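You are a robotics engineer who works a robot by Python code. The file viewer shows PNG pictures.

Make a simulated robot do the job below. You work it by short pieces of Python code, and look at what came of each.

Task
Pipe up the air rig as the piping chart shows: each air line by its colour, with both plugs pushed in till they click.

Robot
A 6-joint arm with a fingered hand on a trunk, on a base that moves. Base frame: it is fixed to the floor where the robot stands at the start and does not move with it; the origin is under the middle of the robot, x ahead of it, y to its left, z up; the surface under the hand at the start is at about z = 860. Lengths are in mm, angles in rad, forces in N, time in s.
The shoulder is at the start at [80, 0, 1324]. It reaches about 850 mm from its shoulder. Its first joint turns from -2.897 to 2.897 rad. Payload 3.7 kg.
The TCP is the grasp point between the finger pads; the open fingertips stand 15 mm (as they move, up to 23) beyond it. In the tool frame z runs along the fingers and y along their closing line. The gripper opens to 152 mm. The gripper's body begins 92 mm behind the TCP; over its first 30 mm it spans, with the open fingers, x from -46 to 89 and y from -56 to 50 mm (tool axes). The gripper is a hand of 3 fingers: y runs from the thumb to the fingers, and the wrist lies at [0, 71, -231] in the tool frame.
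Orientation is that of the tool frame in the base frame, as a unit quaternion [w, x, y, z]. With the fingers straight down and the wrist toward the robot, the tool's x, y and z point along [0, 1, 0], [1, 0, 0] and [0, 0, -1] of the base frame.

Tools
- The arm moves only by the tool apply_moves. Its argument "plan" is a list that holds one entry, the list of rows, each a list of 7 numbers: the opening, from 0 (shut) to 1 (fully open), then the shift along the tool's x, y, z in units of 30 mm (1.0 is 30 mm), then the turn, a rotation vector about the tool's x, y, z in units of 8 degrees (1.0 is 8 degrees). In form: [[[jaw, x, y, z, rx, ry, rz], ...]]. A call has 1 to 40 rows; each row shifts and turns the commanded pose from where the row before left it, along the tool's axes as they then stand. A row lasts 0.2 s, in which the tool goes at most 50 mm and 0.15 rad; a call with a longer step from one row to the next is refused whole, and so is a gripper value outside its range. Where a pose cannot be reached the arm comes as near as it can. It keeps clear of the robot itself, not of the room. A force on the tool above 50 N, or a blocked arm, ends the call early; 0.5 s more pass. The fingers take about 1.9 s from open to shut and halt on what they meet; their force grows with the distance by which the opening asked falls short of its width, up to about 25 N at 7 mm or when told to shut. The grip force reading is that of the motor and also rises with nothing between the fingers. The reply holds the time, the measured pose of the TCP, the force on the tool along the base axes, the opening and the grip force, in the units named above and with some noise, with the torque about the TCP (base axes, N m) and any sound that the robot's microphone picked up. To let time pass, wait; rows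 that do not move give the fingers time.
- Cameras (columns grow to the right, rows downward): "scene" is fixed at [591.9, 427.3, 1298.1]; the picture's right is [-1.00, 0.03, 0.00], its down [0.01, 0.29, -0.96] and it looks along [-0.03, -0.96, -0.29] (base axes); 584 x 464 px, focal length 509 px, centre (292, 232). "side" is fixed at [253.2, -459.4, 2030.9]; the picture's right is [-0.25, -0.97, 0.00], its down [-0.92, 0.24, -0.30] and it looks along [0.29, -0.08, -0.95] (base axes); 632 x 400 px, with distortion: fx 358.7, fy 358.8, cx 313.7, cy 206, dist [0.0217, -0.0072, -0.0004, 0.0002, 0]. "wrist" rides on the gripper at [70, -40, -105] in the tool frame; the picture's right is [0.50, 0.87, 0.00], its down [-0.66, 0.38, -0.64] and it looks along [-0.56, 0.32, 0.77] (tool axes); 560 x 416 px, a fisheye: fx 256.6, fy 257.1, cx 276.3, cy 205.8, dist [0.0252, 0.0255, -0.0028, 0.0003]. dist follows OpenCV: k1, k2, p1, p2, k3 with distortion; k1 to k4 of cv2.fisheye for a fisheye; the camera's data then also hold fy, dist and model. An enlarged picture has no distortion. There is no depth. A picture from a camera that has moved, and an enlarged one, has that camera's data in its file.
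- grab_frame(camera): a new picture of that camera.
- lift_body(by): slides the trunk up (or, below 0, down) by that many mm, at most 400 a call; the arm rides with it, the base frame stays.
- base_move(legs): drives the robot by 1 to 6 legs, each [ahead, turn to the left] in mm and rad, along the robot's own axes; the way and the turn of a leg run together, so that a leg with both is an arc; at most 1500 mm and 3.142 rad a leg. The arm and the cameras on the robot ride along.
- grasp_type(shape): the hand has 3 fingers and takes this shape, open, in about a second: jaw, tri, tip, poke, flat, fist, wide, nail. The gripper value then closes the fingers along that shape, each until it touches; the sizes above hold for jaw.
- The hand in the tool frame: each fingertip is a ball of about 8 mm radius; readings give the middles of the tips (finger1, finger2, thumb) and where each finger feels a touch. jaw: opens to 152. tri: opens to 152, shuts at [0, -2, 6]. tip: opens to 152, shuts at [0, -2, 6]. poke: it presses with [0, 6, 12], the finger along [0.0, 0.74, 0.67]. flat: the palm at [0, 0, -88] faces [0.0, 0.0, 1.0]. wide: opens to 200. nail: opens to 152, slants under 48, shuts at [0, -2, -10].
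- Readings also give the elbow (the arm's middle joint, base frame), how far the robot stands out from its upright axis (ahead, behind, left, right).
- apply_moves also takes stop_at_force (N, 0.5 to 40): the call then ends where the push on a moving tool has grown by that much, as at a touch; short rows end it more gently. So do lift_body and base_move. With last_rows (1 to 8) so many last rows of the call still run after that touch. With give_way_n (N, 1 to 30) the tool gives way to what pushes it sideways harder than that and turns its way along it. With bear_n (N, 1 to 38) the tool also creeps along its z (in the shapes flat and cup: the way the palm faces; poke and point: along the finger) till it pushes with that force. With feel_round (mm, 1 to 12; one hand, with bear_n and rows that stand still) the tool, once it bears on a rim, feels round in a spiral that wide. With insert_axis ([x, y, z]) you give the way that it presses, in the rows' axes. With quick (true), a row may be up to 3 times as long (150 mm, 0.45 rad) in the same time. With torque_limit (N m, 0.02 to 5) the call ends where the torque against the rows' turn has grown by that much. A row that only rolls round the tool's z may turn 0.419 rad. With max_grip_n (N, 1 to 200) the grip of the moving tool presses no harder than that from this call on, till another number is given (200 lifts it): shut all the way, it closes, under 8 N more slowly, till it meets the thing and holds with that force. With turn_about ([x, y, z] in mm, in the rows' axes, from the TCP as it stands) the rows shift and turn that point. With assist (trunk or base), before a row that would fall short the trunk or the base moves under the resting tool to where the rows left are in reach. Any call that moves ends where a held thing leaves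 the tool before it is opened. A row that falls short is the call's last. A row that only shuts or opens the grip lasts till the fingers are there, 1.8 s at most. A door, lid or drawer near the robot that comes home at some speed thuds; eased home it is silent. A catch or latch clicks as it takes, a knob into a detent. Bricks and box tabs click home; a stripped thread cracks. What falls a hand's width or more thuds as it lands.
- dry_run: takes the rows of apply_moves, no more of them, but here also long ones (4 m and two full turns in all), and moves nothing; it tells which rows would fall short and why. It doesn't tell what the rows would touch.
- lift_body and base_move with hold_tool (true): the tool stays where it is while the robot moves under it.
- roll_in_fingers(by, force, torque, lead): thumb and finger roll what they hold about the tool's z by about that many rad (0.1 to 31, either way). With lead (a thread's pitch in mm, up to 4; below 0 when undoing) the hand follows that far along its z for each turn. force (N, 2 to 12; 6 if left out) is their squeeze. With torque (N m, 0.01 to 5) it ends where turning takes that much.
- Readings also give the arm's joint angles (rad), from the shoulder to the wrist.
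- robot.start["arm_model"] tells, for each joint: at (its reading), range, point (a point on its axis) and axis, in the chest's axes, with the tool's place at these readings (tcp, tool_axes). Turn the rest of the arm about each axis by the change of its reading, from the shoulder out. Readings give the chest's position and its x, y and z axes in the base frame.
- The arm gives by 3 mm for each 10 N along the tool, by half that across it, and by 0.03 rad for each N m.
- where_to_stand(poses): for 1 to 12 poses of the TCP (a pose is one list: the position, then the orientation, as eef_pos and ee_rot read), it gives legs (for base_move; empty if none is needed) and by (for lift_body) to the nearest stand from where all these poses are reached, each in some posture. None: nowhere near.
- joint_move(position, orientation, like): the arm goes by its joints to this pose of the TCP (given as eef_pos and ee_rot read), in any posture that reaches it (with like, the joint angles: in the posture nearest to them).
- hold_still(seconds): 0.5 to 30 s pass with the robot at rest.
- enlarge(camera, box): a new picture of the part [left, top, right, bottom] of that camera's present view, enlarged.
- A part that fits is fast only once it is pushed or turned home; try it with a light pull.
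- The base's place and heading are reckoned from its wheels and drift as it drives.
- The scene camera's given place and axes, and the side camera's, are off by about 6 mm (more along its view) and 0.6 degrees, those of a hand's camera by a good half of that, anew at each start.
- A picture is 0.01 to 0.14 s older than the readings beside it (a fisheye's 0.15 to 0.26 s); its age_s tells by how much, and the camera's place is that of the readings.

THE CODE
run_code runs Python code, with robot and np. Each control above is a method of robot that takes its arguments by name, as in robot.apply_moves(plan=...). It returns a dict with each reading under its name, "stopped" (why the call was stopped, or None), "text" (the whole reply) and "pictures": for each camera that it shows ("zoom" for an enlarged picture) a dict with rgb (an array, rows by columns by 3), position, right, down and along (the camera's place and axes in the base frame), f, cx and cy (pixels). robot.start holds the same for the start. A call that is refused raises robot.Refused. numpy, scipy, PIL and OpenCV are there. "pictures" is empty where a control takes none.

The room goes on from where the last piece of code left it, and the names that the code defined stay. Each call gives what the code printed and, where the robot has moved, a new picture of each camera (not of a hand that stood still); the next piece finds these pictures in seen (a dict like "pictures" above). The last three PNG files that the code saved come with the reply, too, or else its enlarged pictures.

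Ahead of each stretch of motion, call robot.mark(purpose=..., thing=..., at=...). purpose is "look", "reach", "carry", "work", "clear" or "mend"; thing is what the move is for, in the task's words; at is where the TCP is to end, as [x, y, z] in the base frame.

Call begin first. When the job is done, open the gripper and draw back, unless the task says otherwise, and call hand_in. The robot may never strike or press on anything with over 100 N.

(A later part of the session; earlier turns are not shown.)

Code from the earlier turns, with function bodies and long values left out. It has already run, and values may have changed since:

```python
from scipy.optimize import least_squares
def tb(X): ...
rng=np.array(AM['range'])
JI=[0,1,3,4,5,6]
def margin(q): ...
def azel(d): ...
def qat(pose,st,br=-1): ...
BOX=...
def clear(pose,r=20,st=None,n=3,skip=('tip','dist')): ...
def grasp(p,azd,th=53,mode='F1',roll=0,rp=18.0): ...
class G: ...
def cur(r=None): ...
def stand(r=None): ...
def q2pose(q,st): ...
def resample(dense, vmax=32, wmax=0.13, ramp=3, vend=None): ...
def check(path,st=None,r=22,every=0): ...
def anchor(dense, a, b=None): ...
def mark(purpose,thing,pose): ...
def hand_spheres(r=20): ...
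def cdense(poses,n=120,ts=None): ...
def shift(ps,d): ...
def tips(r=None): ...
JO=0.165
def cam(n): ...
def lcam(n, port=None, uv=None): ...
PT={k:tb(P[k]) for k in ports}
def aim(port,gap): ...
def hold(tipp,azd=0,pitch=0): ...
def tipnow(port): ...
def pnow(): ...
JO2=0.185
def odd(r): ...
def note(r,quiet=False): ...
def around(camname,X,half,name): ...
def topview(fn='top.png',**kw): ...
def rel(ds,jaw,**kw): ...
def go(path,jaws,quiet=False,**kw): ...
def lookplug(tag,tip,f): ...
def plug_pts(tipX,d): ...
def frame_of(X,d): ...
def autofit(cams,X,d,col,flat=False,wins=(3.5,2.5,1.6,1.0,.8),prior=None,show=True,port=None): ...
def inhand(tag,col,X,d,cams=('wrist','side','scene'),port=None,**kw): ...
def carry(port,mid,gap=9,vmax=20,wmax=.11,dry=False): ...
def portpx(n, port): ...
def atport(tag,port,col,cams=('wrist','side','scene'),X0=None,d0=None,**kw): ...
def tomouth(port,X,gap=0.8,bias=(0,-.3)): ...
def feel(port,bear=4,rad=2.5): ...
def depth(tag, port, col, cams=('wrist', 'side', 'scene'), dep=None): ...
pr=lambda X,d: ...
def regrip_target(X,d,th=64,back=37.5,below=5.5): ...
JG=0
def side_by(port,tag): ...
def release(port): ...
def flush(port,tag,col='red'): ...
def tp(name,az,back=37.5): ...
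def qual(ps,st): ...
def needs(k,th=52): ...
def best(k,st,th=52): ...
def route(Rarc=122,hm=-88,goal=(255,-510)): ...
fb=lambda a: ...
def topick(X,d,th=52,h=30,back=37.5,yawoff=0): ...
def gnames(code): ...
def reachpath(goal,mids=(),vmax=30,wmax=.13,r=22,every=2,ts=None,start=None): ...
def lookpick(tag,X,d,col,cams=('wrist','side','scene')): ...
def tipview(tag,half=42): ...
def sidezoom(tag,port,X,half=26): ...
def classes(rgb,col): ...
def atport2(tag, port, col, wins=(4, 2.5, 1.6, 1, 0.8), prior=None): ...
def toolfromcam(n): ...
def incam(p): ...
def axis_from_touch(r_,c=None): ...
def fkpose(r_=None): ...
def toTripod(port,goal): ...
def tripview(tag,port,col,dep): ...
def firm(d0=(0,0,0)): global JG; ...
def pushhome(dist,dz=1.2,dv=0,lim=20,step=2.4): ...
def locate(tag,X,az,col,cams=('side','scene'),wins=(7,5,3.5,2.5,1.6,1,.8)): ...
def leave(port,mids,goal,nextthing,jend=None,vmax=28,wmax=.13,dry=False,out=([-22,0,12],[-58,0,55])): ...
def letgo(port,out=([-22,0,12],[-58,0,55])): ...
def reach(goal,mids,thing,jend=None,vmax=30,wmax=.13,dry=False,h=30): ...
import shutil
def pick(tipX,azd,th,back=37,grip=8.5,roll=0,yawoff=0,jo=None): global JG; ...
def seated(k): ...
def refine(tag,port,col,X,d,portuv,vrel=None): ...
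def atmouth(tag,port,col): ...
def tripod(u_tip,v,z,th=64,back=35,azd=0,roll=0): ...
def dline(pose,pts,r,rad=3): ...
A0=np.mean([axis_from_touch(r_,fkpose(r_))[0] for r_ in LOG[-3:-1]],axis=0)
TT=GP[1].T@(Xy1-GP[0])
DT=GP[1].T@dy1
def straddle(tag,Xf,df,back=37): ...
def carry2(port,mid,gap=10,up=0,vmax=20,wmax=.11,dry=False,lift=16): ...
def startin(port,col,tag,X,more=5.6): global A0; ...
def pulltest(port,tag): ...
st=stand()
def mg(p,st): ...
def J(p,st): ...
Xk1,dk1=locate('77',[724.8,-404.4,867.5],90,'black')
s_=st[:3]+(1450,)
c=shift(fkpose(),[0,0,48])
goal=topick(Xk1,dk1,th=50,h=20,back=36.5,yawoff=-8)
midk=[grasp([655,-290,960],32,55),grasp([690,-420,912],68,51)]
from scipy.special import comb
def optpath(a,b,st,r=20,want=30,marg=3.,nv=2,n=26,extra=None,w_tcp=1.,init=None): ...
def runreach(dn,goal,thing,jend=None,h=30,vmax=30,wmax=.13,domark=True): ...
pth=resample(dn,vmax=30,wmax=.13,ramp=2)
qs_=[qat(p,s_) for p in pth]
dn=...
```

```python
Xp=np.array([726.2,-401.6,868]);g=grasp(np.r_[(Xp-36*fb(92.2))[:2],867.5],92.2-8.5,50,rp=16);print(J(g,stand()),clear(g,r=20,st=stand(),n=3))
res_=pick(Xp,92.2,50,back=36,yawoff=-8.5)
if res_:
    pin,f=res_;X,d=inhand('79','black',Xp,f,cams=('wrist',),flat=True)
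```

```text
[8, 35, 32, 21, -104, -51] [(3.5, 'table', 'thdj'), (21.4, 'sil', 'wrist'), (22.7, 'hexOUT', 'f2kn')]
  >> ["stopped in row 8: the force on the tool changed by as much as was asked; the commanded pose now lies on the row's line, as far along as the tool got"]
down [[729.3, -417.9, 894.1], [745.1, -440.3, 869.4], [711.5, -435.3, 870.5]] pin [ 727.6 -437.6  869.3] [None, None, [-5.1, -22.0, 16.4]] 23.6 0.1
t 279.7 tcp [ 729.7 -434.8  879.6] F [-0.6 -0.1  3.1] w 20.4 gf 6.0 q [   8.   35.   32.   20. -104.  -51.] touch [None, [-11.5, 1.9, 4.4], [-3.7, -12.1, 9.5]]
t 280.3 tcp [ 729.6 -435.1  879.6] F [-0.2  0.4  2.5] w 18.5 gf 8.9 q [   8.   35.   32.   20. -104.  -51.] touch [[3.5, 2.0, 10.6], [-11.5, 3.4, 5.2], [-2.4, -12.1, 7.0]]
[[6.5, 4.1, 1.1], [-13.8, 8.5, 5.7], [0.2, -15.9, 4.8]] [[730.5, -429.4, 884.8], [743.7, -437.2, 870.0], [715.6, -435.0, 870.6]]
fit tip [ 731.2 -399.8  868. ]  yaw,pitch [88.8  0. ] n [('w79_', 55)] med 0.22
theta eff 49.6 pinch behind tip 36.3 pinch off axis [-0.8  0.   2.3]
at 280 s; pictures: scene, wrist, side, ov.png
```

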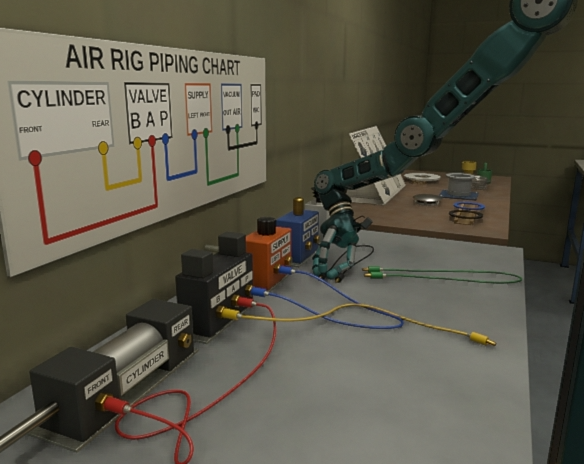

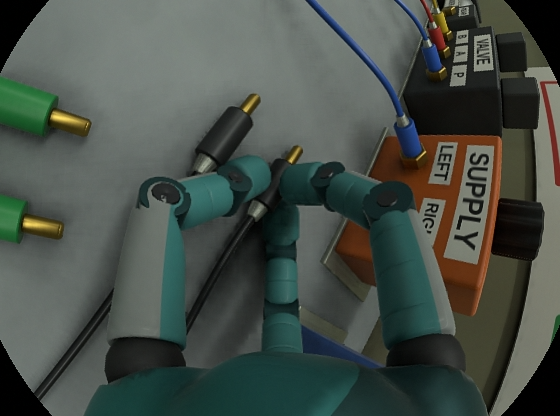

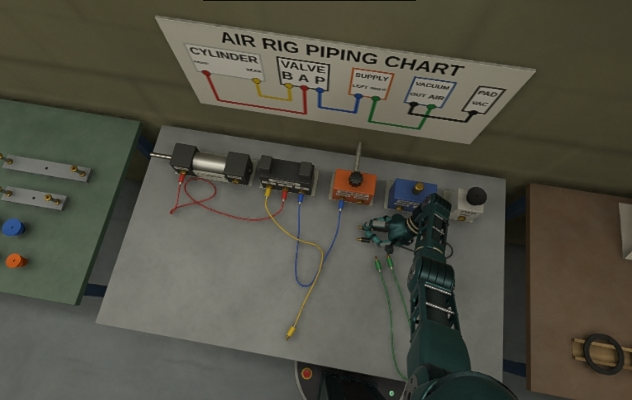

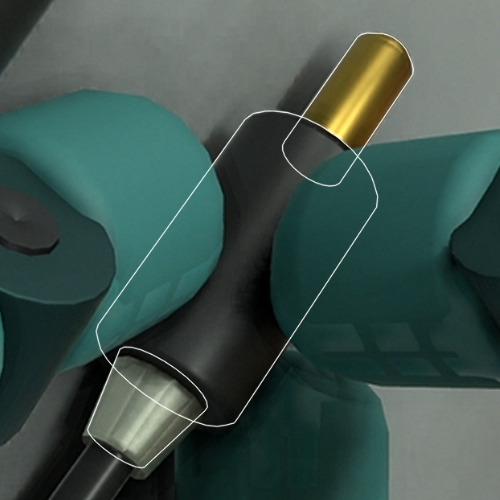

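```python
print(np.degrees(np.arctan2(*(cur()[1]@[0,0,1])[1::-1])),pnow())
def optcarry(port,gap=10,lift=9,zmin=922,want=30,up=0,marg=2.5,dry=True):
    G.cmd=None;c=cur();a=shift(c,[0,0,lift]);b=hold(PT[port]+[-gap-16,0,up+1]);goal=hold(PT[port]+[-gap,0,up])
    def ex(Ps,s):
        z=np.array([(p[0]+p[1]@TT)[2] for p in Ps]);zz=np.minimum(zmin,np.minimum(z[0]+s*170,z[-1]+(1-s)*120));return np.maximum(zz-z,0)/2
    dn=optpath(a,b,stand(),r=15,want=want,extra=ex,marg=marg)
    dn=cdense([c,a],n=6)[:-1]+dn+cdense([b,goal],n=8)[1:]
    path=resample(dn,vmax=20,wmax=.11)+[goal,goal];check(path,r=15,every=0)
    for p in path[::2]: d_=p[1]@DT;print('  tip',(p[0]+p[1]@TT).round(0),'az,pitch',(np.degrees(azel(d_))*[1,-1]).round(0),J(p,stand()),clear(p,r=15,st=stand(),n=1))
    return path
mid=[hold([728,-425,897],76),hold([722,-530,925],45),hold([742,-680,925],10)]
path=carry2('VAC',mid,lift=11,dry=True)
path2=optcarry('VAC')
```

```text
84.3250284743398 [88.8  0. ]
rows 23 qmin [   8.    5.   36.   21. -121.  -50.] qmax [ 46.  34.  92.  42. -95.   7.] max dq 10.9 margin -6.5 clear (12.5, 'table', 'f2dj') 0
   0 [ 729.6 -435.1  885.2] [   8.   34.   36.   21. -107.  -50.] (12.5, 'table', 'f2dj')
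   3 [ 718.7 -458.6  908.4] [  13.   21.   64.   28. -118.  -36.] (35.9, 'table', 'f2dj')
   6 [ 702.6 -509.1  929.1] [  23.   11.   83.   34. -121.  -23.] (56.6, 'table', 'thdj')
   9 [ 696.5 -566.4  936.6] [  33.    7.   90.   38. -119.  -14.] (64.1, 'table', 'f2dj')
   12 [ 699.5 -624.9  936.6] [  40.    5.   92.   41. -114.   -6.] (64.1, 'table', 'f2dj')
   15 [ 706.6 -683.   936.6] [  45.    6.   91.   42. -108.    2.] (64.1, 'table', 'f2dj')
   18 [ 732.5 -725.7  917.7] [ 45.  10.  82.  42. -97.   6.] (40.9, 'hexVAC', 'f1tip')
   21 [ 749.1 -725.8  916.6] [ 43.  12.  79.  42. -95.   7.] (24.3, 'hexVAC', 'f1tip')
rows 24 qmin [   8.    9.   36.   21. -113.  -50.] qmax [ 45.  34.  83.  47. -95.   7.] max dq 5.1 margin 2.5 clear (12.6, 'table', 'f2dj') 0
  tip [ 731. -400.  874.] az,pitch [89.  0.] [8, 34, 36, 21, -107, -50] [(12.6, 'table', 'f2dj')]
  tip [ 729. -395.  894.] az,pitch [85.  7.] [11, 31, 40, 27, -110, -50] [(25.4, 'table', 'f2dj')]
  tip [ 737. -406.  921.] az,pitch [77. 16.] [16, 27, 45, 37, -112, -49] [(30.5, 'hexOUT', 'f2kn')]
  tip [ 753. -443.  936.] az,pitch [66. 20.] [23, 22, 54, 44, -112, -44] [(33.9, 'hexOUT', 'f2dj')]
  tip [ 766. -485.  938.] az,pitch [56. 19.] [28, 18, 62, 46, -111, -38] [(32.4, 'hexOUT', 'f2tip')]
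  tip [ 775. -529.  936.] az,pitch [46. 16.] [33, 14, 69, 47, -109, -31] [(31.8, 'hexAIR', 'f2tip')]
  tip [ 780. -574.  933.] az,pitch [36. 13.] [36, 12, 75, 46, -107, -24] [(31.4, 'hexAIR', 'f2tip')]
  tip [ 781. -619.  930.] az,pitch [27.  9.] [40, 10, 80, 45, -104, -16] [(43.1, 'vac', 'f1tip')]
  tip [ 778. -664.  924.] az,pitch [16.  6.] [42, 9, 83, 44, -101, -8] [(47.9, 'pad', 'f1tip')]
  tip [ 772. -709.  914.] az,pitch [5. 2.] [44, 9, 83, 42, -98, 1] [(39.7, 'hexVAC', 'f1tip')]
  tip [ 779. -727.  905.] az,pitch [ 0. -0.] [44, 11, 80, 42, -95, 6] [(29.9, 'hexVAC', 'f1tip')]
  tip [ 784. -727.  905.] az,pitch [ 0. -0.] [43, 12, 79, 42, -95, 7] [(24.3, 'hexVAC', 'f1tip')]
at 280 s; pictures: none, as the robot has not moved
```

```python
def runcarry(port,path):
    mark('carry',G.thing+' plug to '+port,path[-1]);G.cmd=None
    r=go(path,JG);print(r['fingertips'],'lag',cur()[0]-path[-1][0]);return r
r=runcarry('VAC',path2)
X,d=atport('80','VAC','black');G.wshift=G.cs['w80_']['position']-cam('w80_')['position'];print(tb(G.wshift))
sidezoom('80','VAC',X)
```

```text
t 285.3 tcp [ 745.9 -726.8  914.5] F [ 0.2 -0.1 -0.5] w 17.1 gf 4.2 q [ 43.  12.  79.  43. -94.   6.] touch [None, [-12.7, 1.8, 6.4], [-3.9, -11.5, 7.2]]
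[[9.7, 5.9, 3.5], [-14.2, 8.0, 5.7], [0.1, -16.0, 6.2]] lag [-3.2 -1.1 -2.1]
w80_ port px [364.7 160. ] score 0.67 shift mm [ 1.3 -4. ]
sd_80 port px [320.1 153.4] score 0.07 shift mm [0. 0.]
sc_80 port px [245.9 234.9] score 0.13 shift mm [0.2 0.4]
fit tip [ 780.1 -731.7  903.9] rel [-14.4  -5.1  -1.1] yaw,pitch [-1.7  1.3] n [('w80_', 40), ('sd_80', 38), ('sc_80', 37)] med 0.43
theta eff 48.7 pinch behind tip 34.9 pinch off axis [0.1 3.9 1.3]
[-3.  -2.3 -1.3]
port [322.4 190.5] tip [337.4 246.9] px/mm 3.8765361195529975 (396, 632, 3)
at 285 s; pictures: scene, wrist, side, ov.png, sz.png
```

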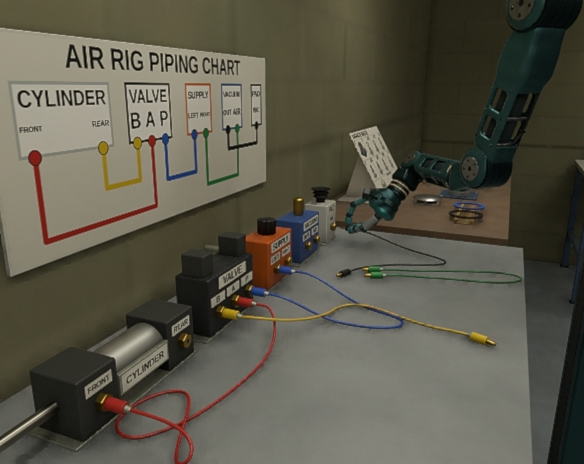

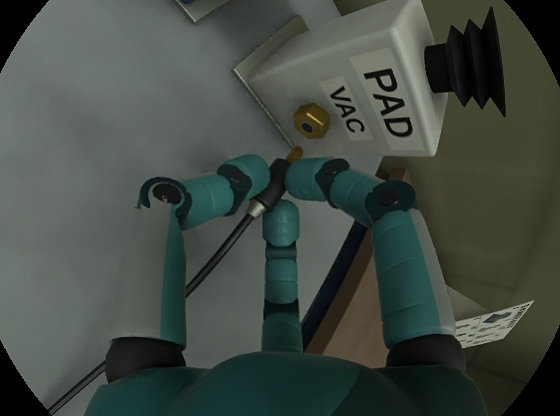

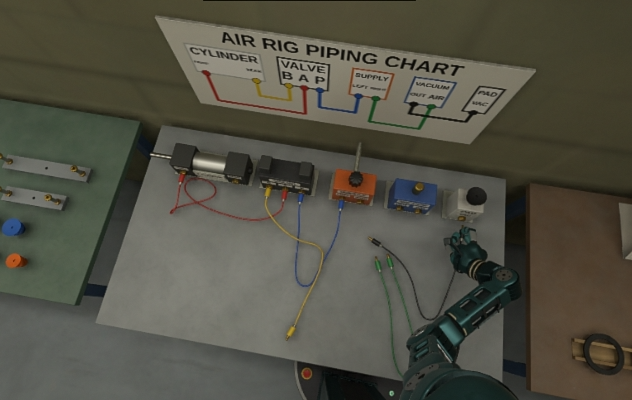

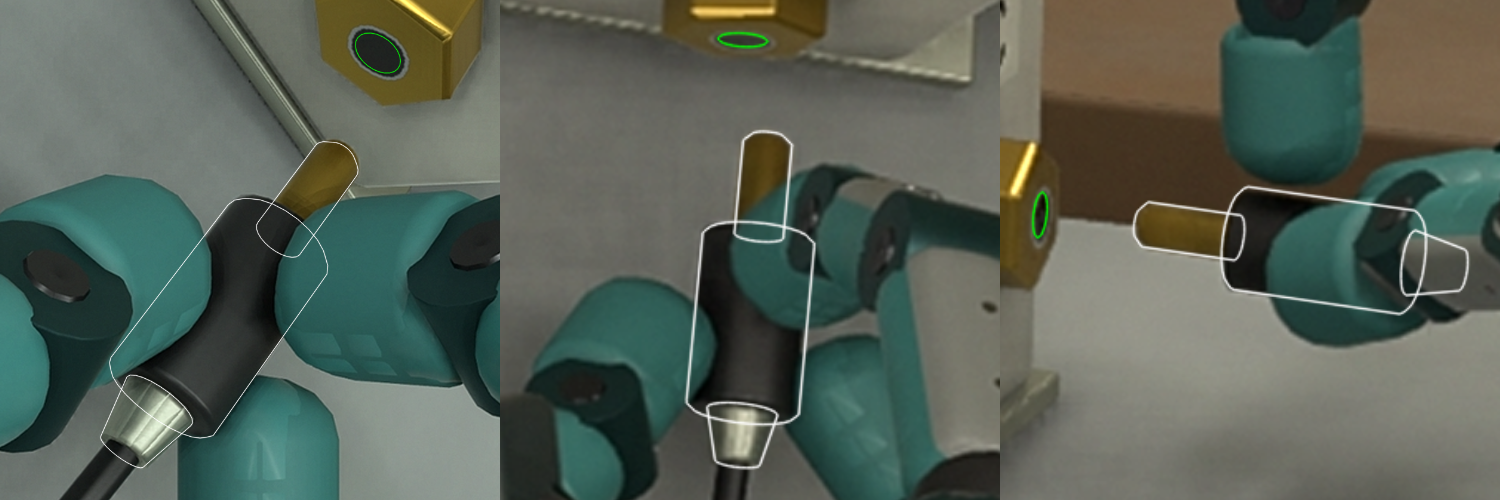

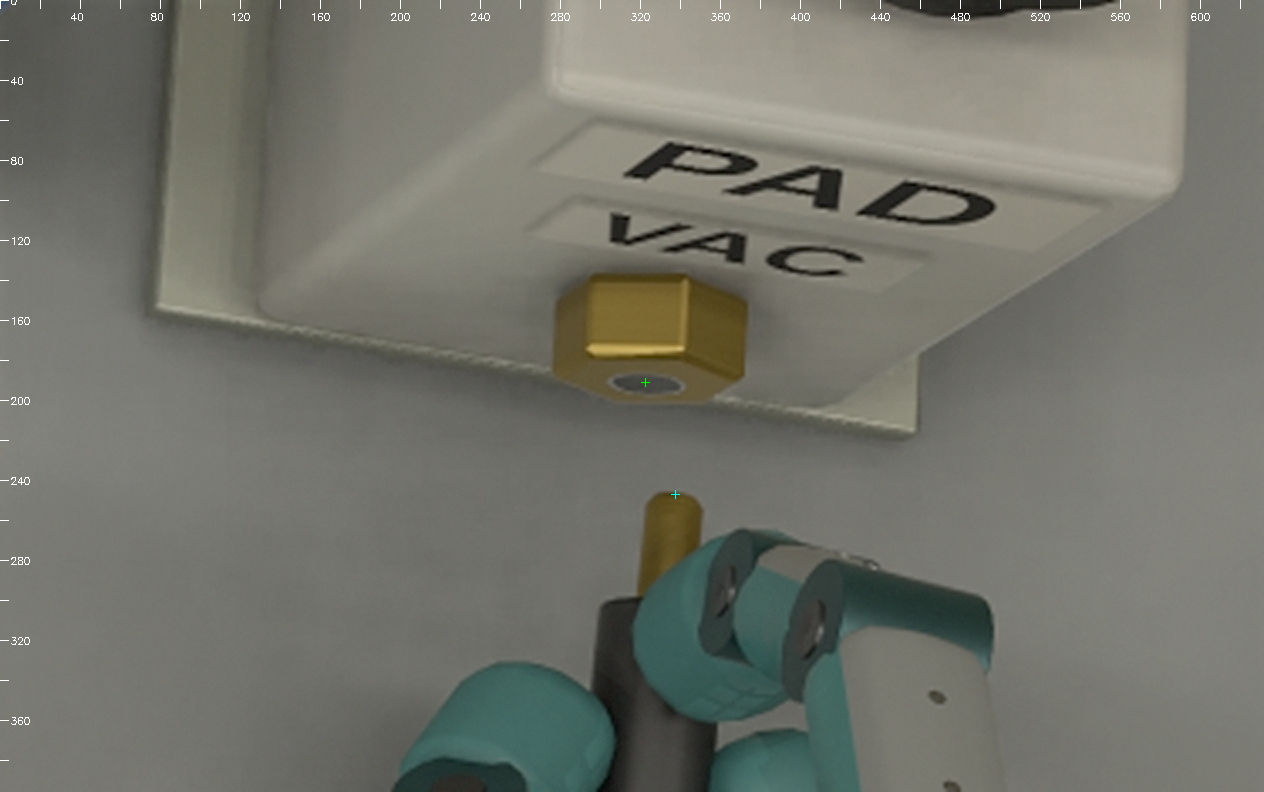

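```python
G.cs['sc_80']=lcam('sc_80','VAC',(245.9,234.4))
X,d=refine('80','VAC','black',X,d,(323.2,191.8))
shutil.copy('ov.png','fl.png')
def tomouth(port,X,gap=1.5,bias=(0,0)):
    c=cur();goal=aim(port,gap);goal=shift(goal,[0,bias[0],bias[1]]);mid=shift(goal,[-3.5,0,0])
    mark('work',G.thing+' plug into '+port,aim(port,-16))
    G.cmd=None;k=3 if np.linalg.norm(mid[0]-c[0])<9 else 4;p1=cdense([c,mid],n=k)[1:]
    r=go(p1+[shift(goal,[-1.5,0,0]),goal],JG);print('tip',tipnow(port),pnow());return r
r=tomouth('VAC',X)
X,d=atmouth('81','VAC','black')
```

```text
fit tip [ 780.2 -731.8  904.1] rel [-14.2  -5.1  -1. ] yaw,pitch [-2.5  1.2] n [('w80_', 40), ('sc_80', 40), ('sd_80z', 33)] med 0.38
theta eff 48.9 pinch behind tip 35.1 pinch off axis [0.1 3.5 1.1]
t 286.4 tcp [ 760.6 -724.4  917.9] F [ 0.6  0.1 -0.1] w 17.1 gf 3.9 q [ 42.  15.  76.  42. -96.   6.] touch [None, [-11.9, 1.8, 6.1], [-3.9, -11.1, 6.7]]
tip [ 0.4 -1.1  1.8] [0.1 0.1]
port score 0.33 [ 2.3 -4. ]
wshift [-3.7 -1.8 -1.8] before [-3.  -2.3 -1.3]
fit tip [ 792.  -726.7  904.3] rel [-2.5 -0.  -0.7] yaw,pitch [-0.2 -1. ] n [('w81_', 34), ('sd_81', 38), ('sc_81', 34)] med 0.34
theta eff 50.0 pinch behind tip 32.3 pinch off axis [0.1 2.2 3. ]
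at 286 s; pictures: scene, wrist, side, fl.png, ov.png
```

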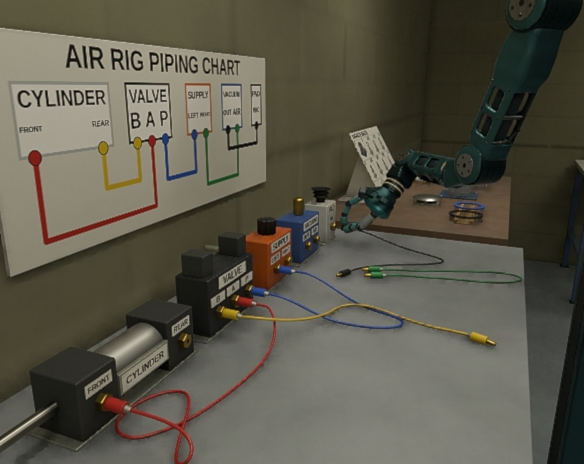

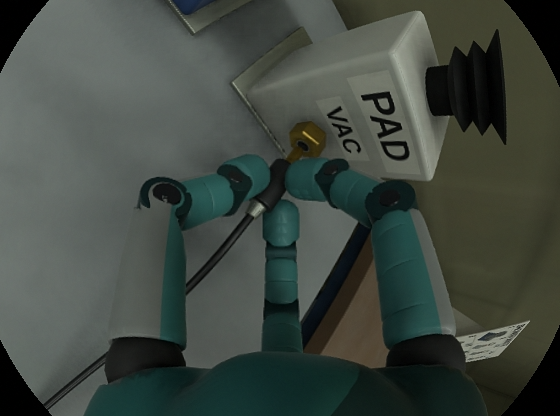

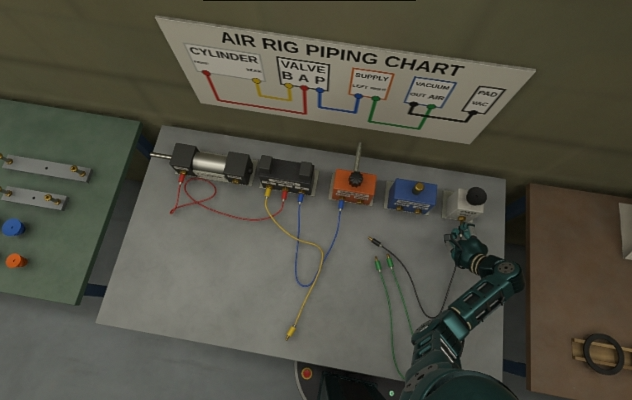

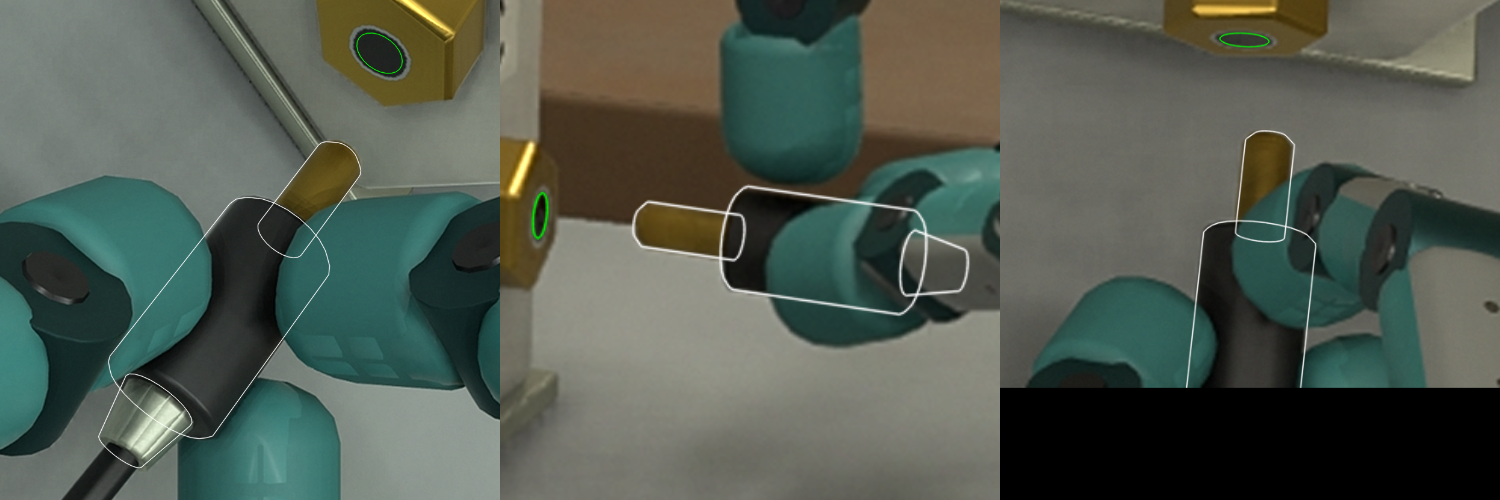

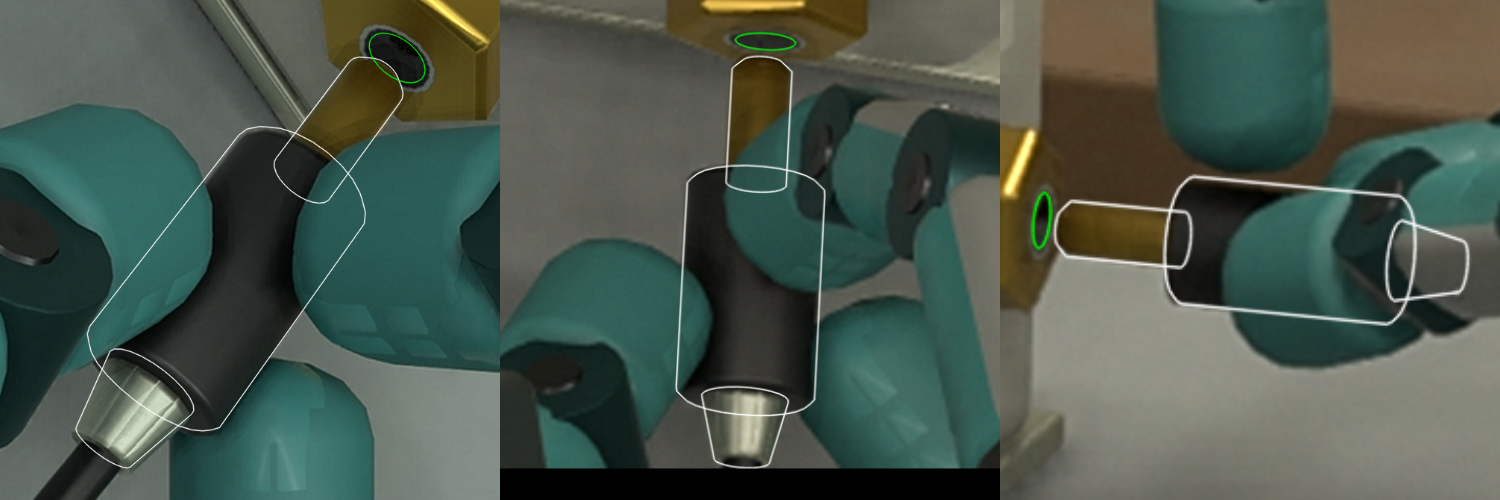

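```python
X,d=startin('VAC','black','82',X,more=5.0)
```

```text
t 287.7 tcp [ 766.6 -722.4  917.9] F [-0.8  0.  -0.4] w 17.1 gf 3.6 q [ 41.  15.  75.  42. -95.   6.] touch [None, [-11.1, 2.3, 7.0], [-4.6, -11.0, 6.8]]
[[9.7, 5.9, 3.5], [-14.7, 8.2, 5.5], [0.1, -16.0, 6.2]] [ 3.5  2.  -0.7]
A0 [ 763.1 -723.6  904. ]
t 289.0 tcp [ 771.1 -725.   916.8] F [-0.7  0.4  0.8] w 16.3 gf 5.0 q [ 41.  16.  74.  42. -94.   6.] touch [None, [-12.6, 1.1, 12.3], [-4.4, -10.9, 7.3]]
[[8.8, 5.4, 3.1], [-10.4, 6.1, 5.4], [0.1, -12.7, 4.9]] [ 8.  -0.6 -1.8]
fit tip [ 798.4 -726.4  905.3] rel [3.9 0.2 0.3] yaw,pitch [-1.3  9.8] n [('w82_', 24), ('sc_82', 52), ('sd_82', 30)] med 0.32
at 289 s; pictures: scene, wrist, side, ov.png
```

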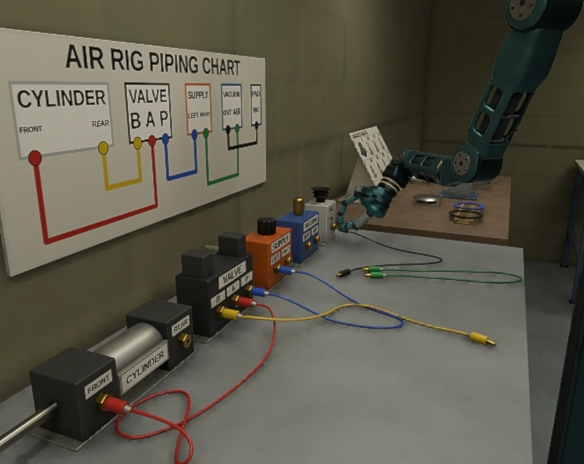

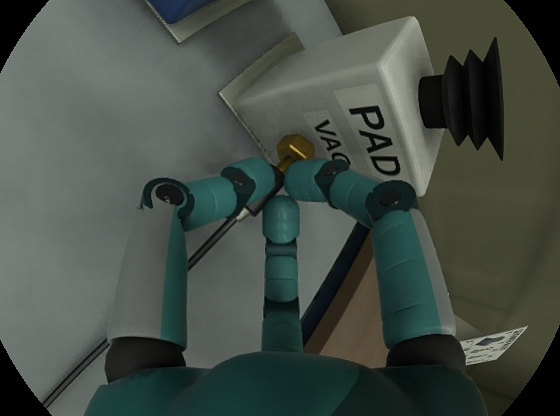

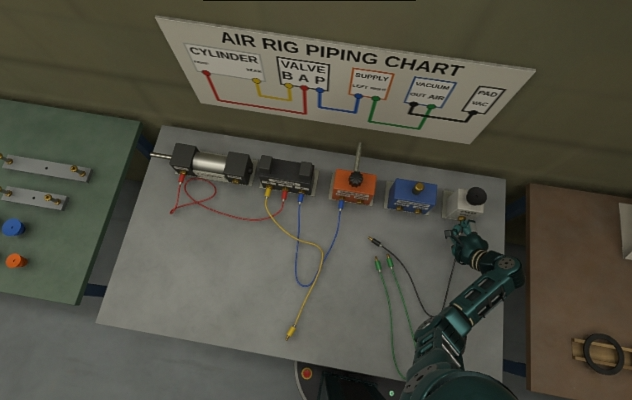

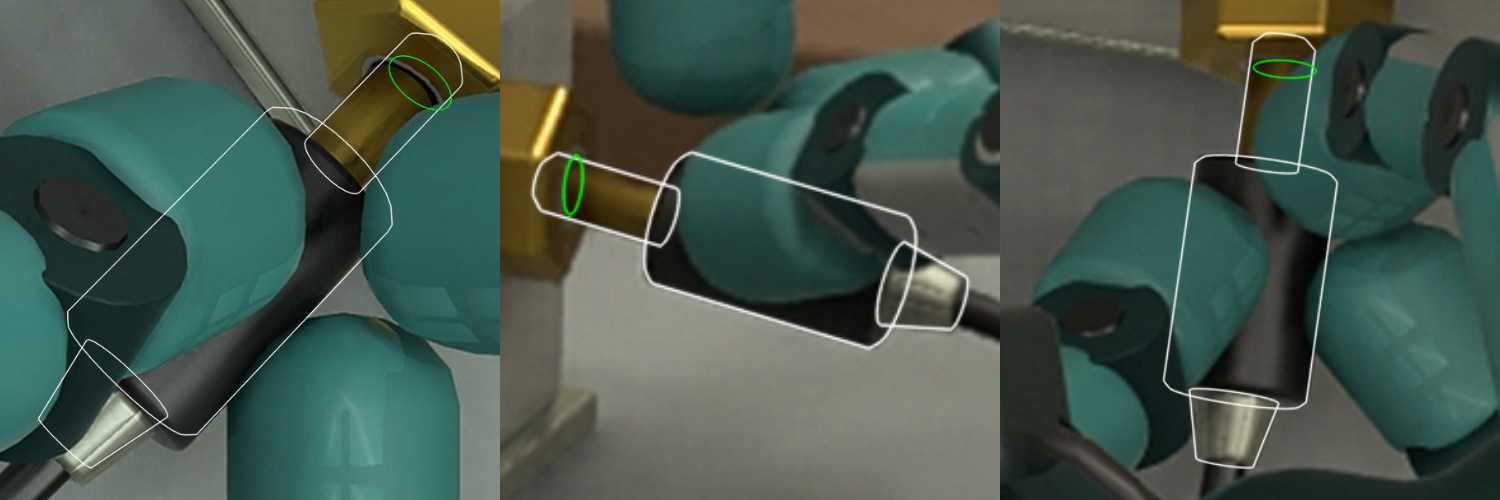

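```python
goal=tripod(PT['VAC'][0]+3.2+4.0,-724,A0[2]-2.8,63,35,0,0)
r=toTripod('VAC',goal)
X,d=tripview('83','VAC','black',3.5);print(tips())
```

```text
t 290.9 tcp [ 759.5 -723.7  904.4] F [-0.9 -0.4  0. ] w 26.7 gf 0.0 q [ 46.  13.  66.  50. -86. -15.] touch None
err [-0.2  0.2  0.3]
fit tip [ 798.8 -726.1  905.8] rel [4.3 0.6 0.8] yaw,pitch [ 2.9 11.9] n [('w83_', 42), ('sc_83', 46), ('sd_83', 26)] med 0.47
[[ 774.7 -723.8  921.1]
 [ 759.9 -742.3  892.9]
 [ 760.4 -703.5  890.6]]
at 291 s; pictures: scene, wrist, side, ov.png
```

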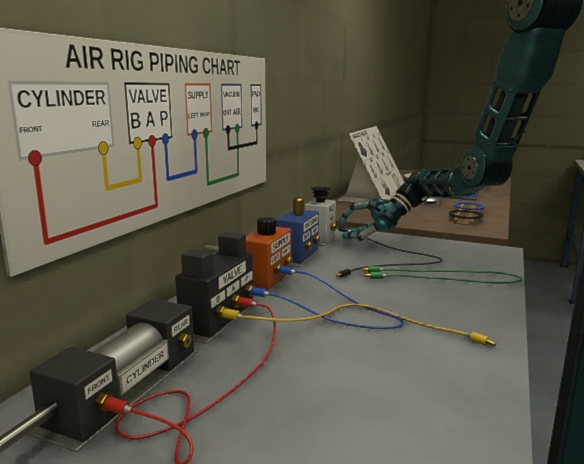

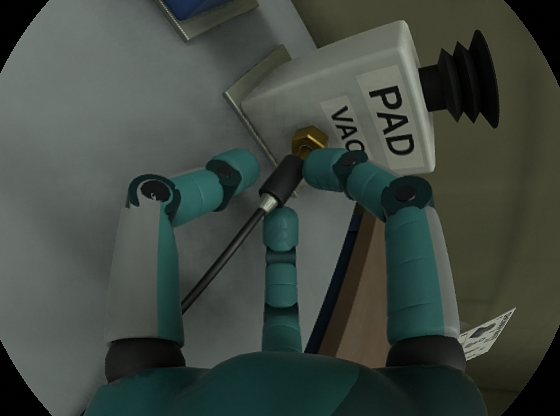

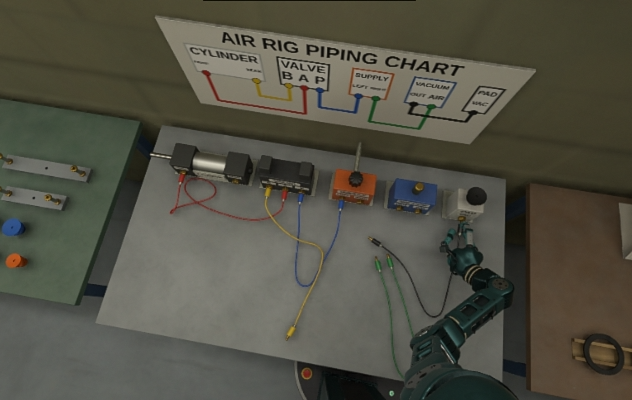

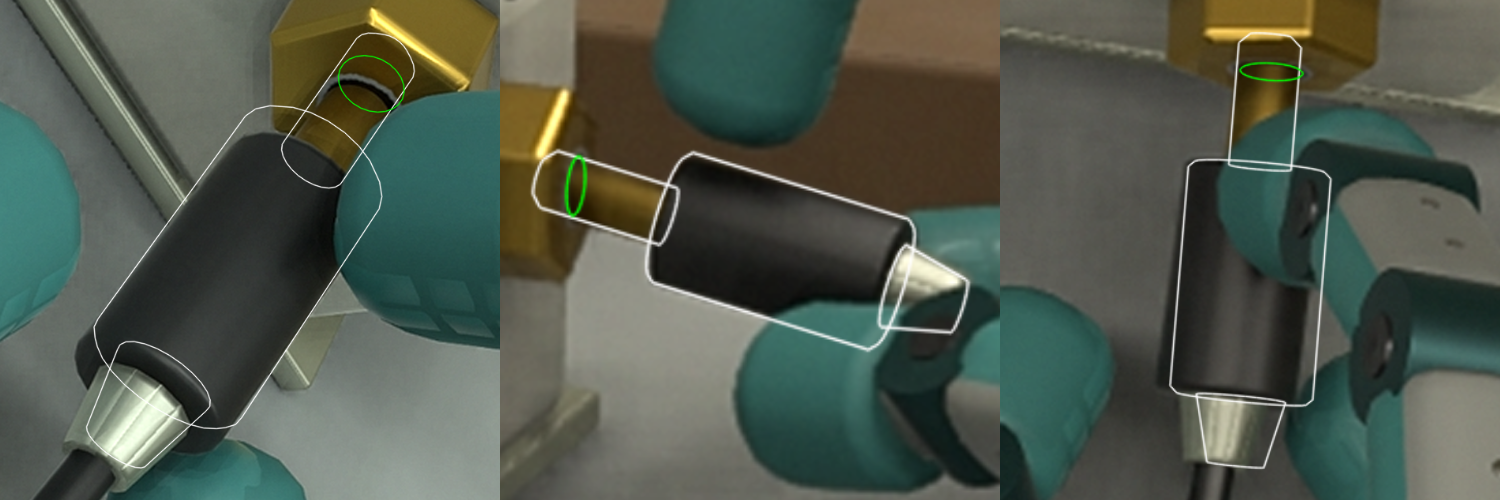

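```python
r=firm((0,0,-1.2))
if all(r['touch']):
    r=pushhome(26,dz=4.2,lim=21)
flush('VAC','84')
```

```text
t 292.0 tcp [ 760.  -723.9  904.7] F [-0.8 -0.   1.2] w 13.8 gf 14.6 q [ 46.  13.  66.  51. -86. -15.] touch [[11.4, 7.9, 14.5], [-8.8, 3.5, 5.3], [-1.3, -9.0, 5.5]]
[[14.2, 8.2, 5.7], [-13.9, 6.7, 5.9], [-0.3, -14.6, 6.3]]
t 294.9 tcp [ 774.8 -722.9  908.7] F [-18.8  -1.1   6.9] w 14.9 gf 19.1 q [ 44.  15.  64.  51. -84. -13.] touch [[8.6, 5.1, 10.8], [-9.2, 3.7, 3.8], [-0.2, -8.8, 4.4]]
  >> ['heard: snap']
heard snap [[10.7, 6.1, 3.9], [-12.9, 7.0, 4.7], [0.1, -13.7, 5.0]]
at 295 s; pictures: scene, wrist, side, ov.png
```

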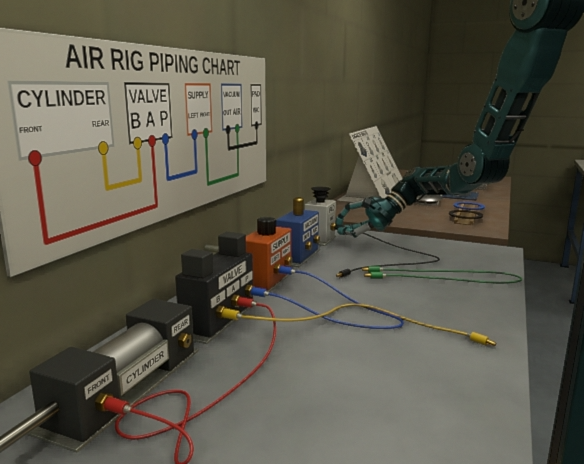

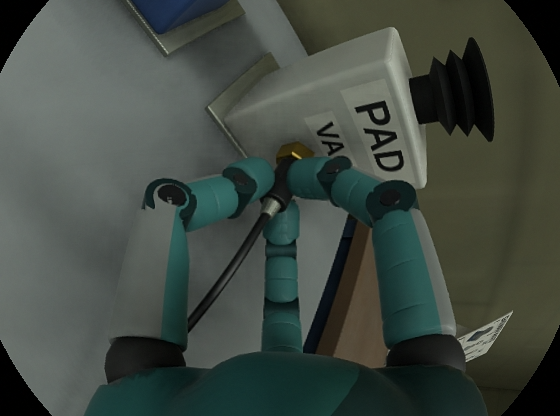

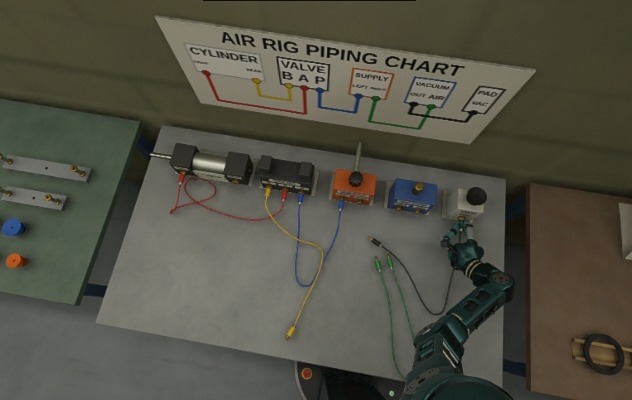

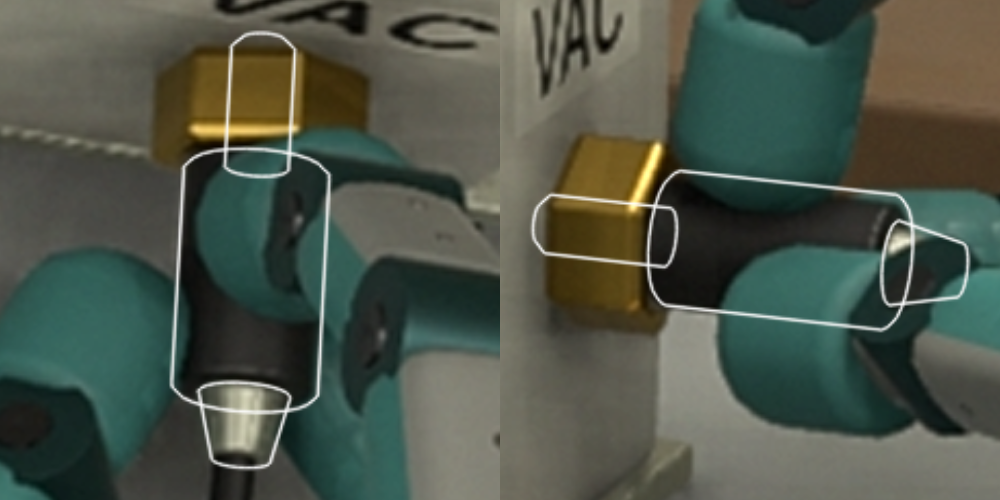

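```python
Fp=pulltest('VAC','85')
letgo('VAC');flush('VAC','85');shutil.copy('ov.png','fl.png');seated('VAC')
topview(u0=250)
```

```text
t 296.0 tcp [ 773.1 -723.4  910. ] F [7.2 0.5 1.5] w 14.1 gf 19.3 q [ 45.  14.  66.  51. -85. -14.] touch [[6.7, 4.9, 9.8], [-8.5, 3.7, 5.3], [-1.0, -9.1, 5.2]]
pull 7.2
t 297.8 tcp [ 716.2 -722.8  964.8] F [-1.1  0.4 -0.4] w 28.2 gf 0.0 q [  52.    6.   90.   51. -100.   -6.] touch None
at 298 s; pictures: scene, wrist, side, ov.png, fl.png, top.png
```

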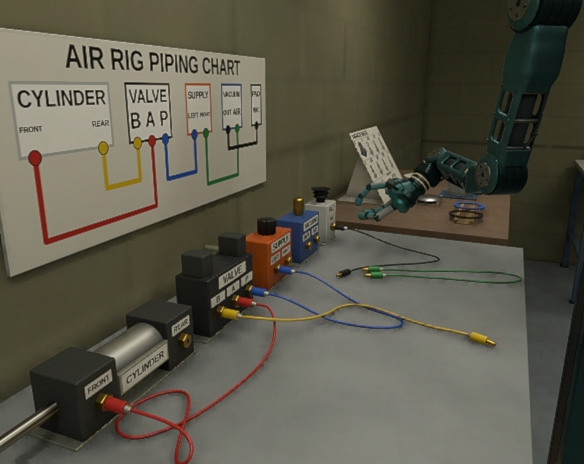

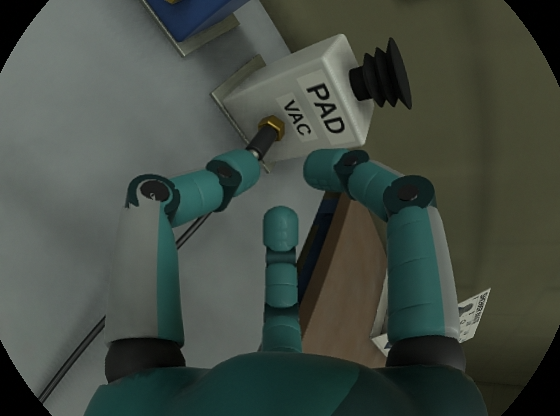

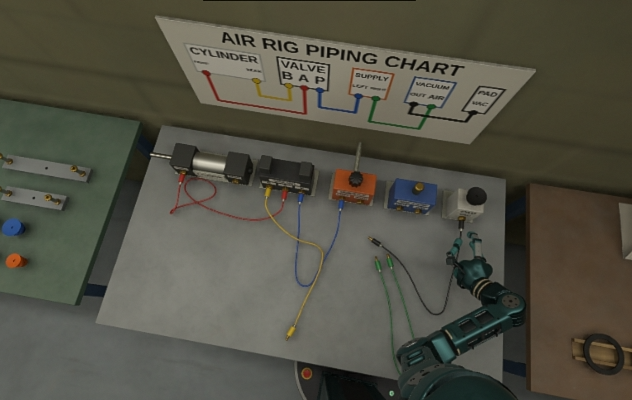

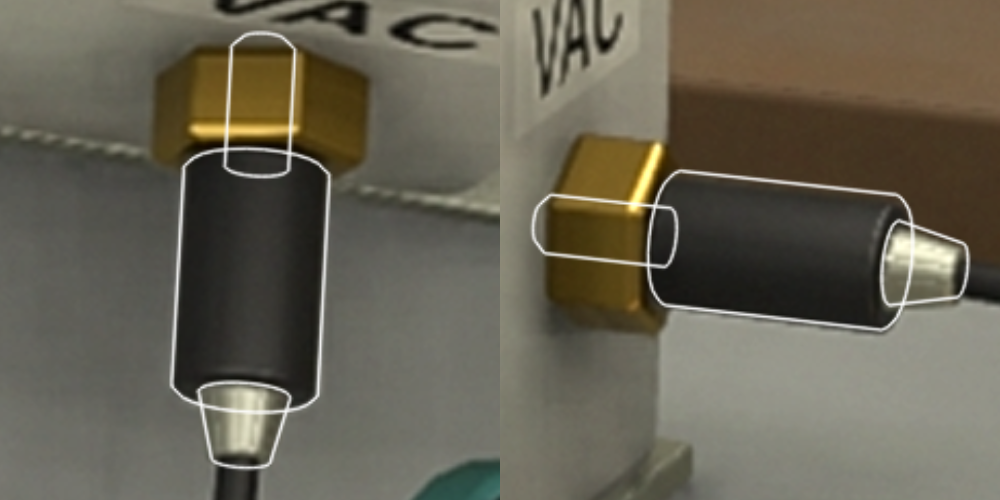

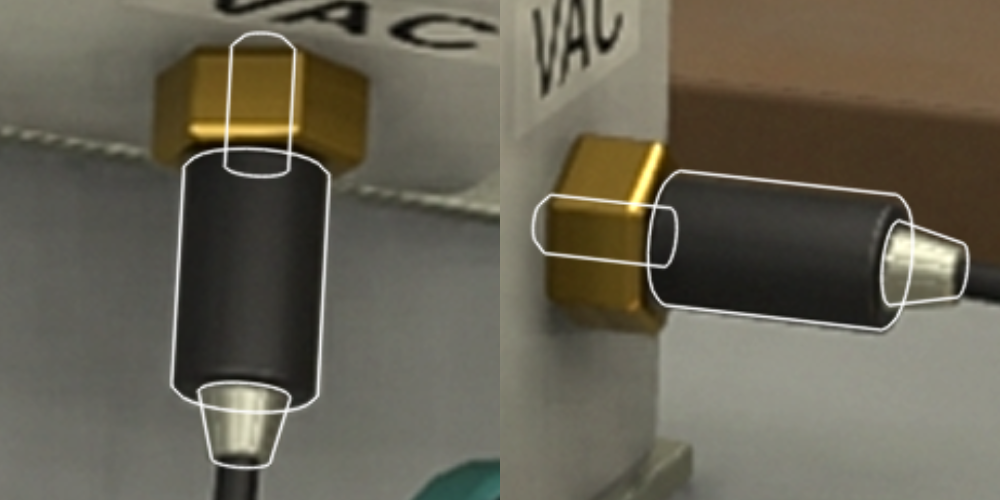

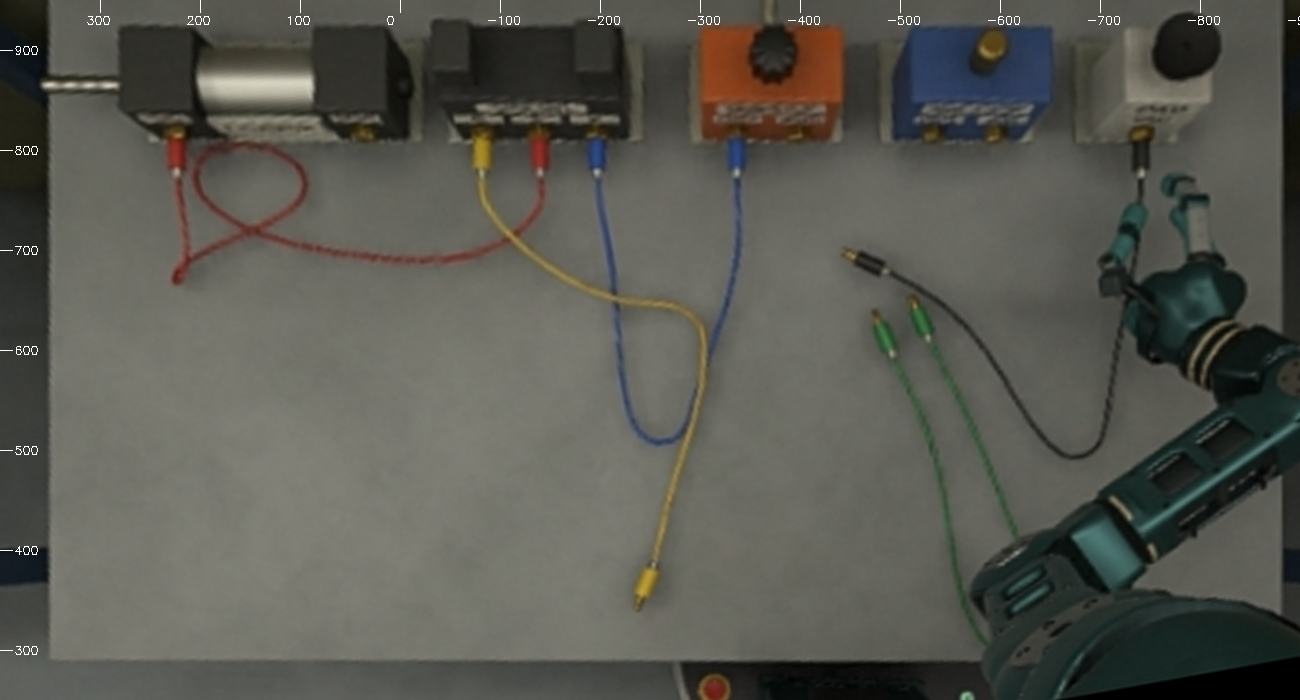

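```python
Xg1,dg1=locate('86',[653.9,-510.7,867.5],22,'green');Xg2,dg2=locate('86',[638.6,-473.9,867.5],20,'green')
Xk2,dk2=locate('86',[700,-441,867.5],62,'black')
def dplug(pose,X,d,r=20): return min(dline(pose,[X-3*d,X-16*d],r,3.5),dline(pose,[X-22*d,X-38*d],r,8))
st=stand();azk=np.degrees(np.arctan2(dk2[1],dk2[0]));pink=np.r_[(Xk2-36.5*dk2)[:2],869.3]
for th in (48,52):
    for yo in (0,6):
        g=grasp(pink,azk+yo,th,rp=16);print(th,yo,dplug(g,Xg1,dg1),dplug(g,Xg2,dg2),[(z,J(g,st[:3]+(z,)),J(shift(g,[0,0,22]),st[:3]+(z,))[4]) for z in (1450,1478)])
```

```text
fit tip [ 654.6 -510.7  867.4]  yaw,pitch [22.3  0. ] n [('sd_86', 89), ('sc_86', 55)] med 0.3
fit tip [ 639.1 -473.6  867.4]  yaw,pitch [22.5  0. ] n [('sd_86', 90), ('sc_86', 70)] med 0.31
fit tip [ 697.3 -442.7  867.6]  yaw,pitch [65.4  0. ] n [('sd_86', 102), ('sc_86', 51)] med 0.29
48 0 (11.0, 'thkn') (1.1, 'thdj') [(1450, [17, 13, 70, 27, -115, -35], -120), (1478, [17, 15, 61, 25, -109, -38], -114)]
48 6 (6.9, 'thkn') (4.2, 'thdj') [(1450, [16, 16, 66, 24, -116, -40], -121), (1478, [16, 18, 56, 22, -109, -44], -115)]
52 0 (7.6, 'thkn') (0.3, 'thdj') [(1450, [19, 13, 67, 29, -114, -39], -119), (1478, [19, 16, 57, 27, -107, -42], -112)]
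52 6 (3.2, 'thkn') (3.7, 'thdj') [(1450, [18, 17, 62, 26, -115, -44], -120), (1478, [18, 20, 51, 24, -107, -48], -113)]
at 298 s; pictures: ov.png
```

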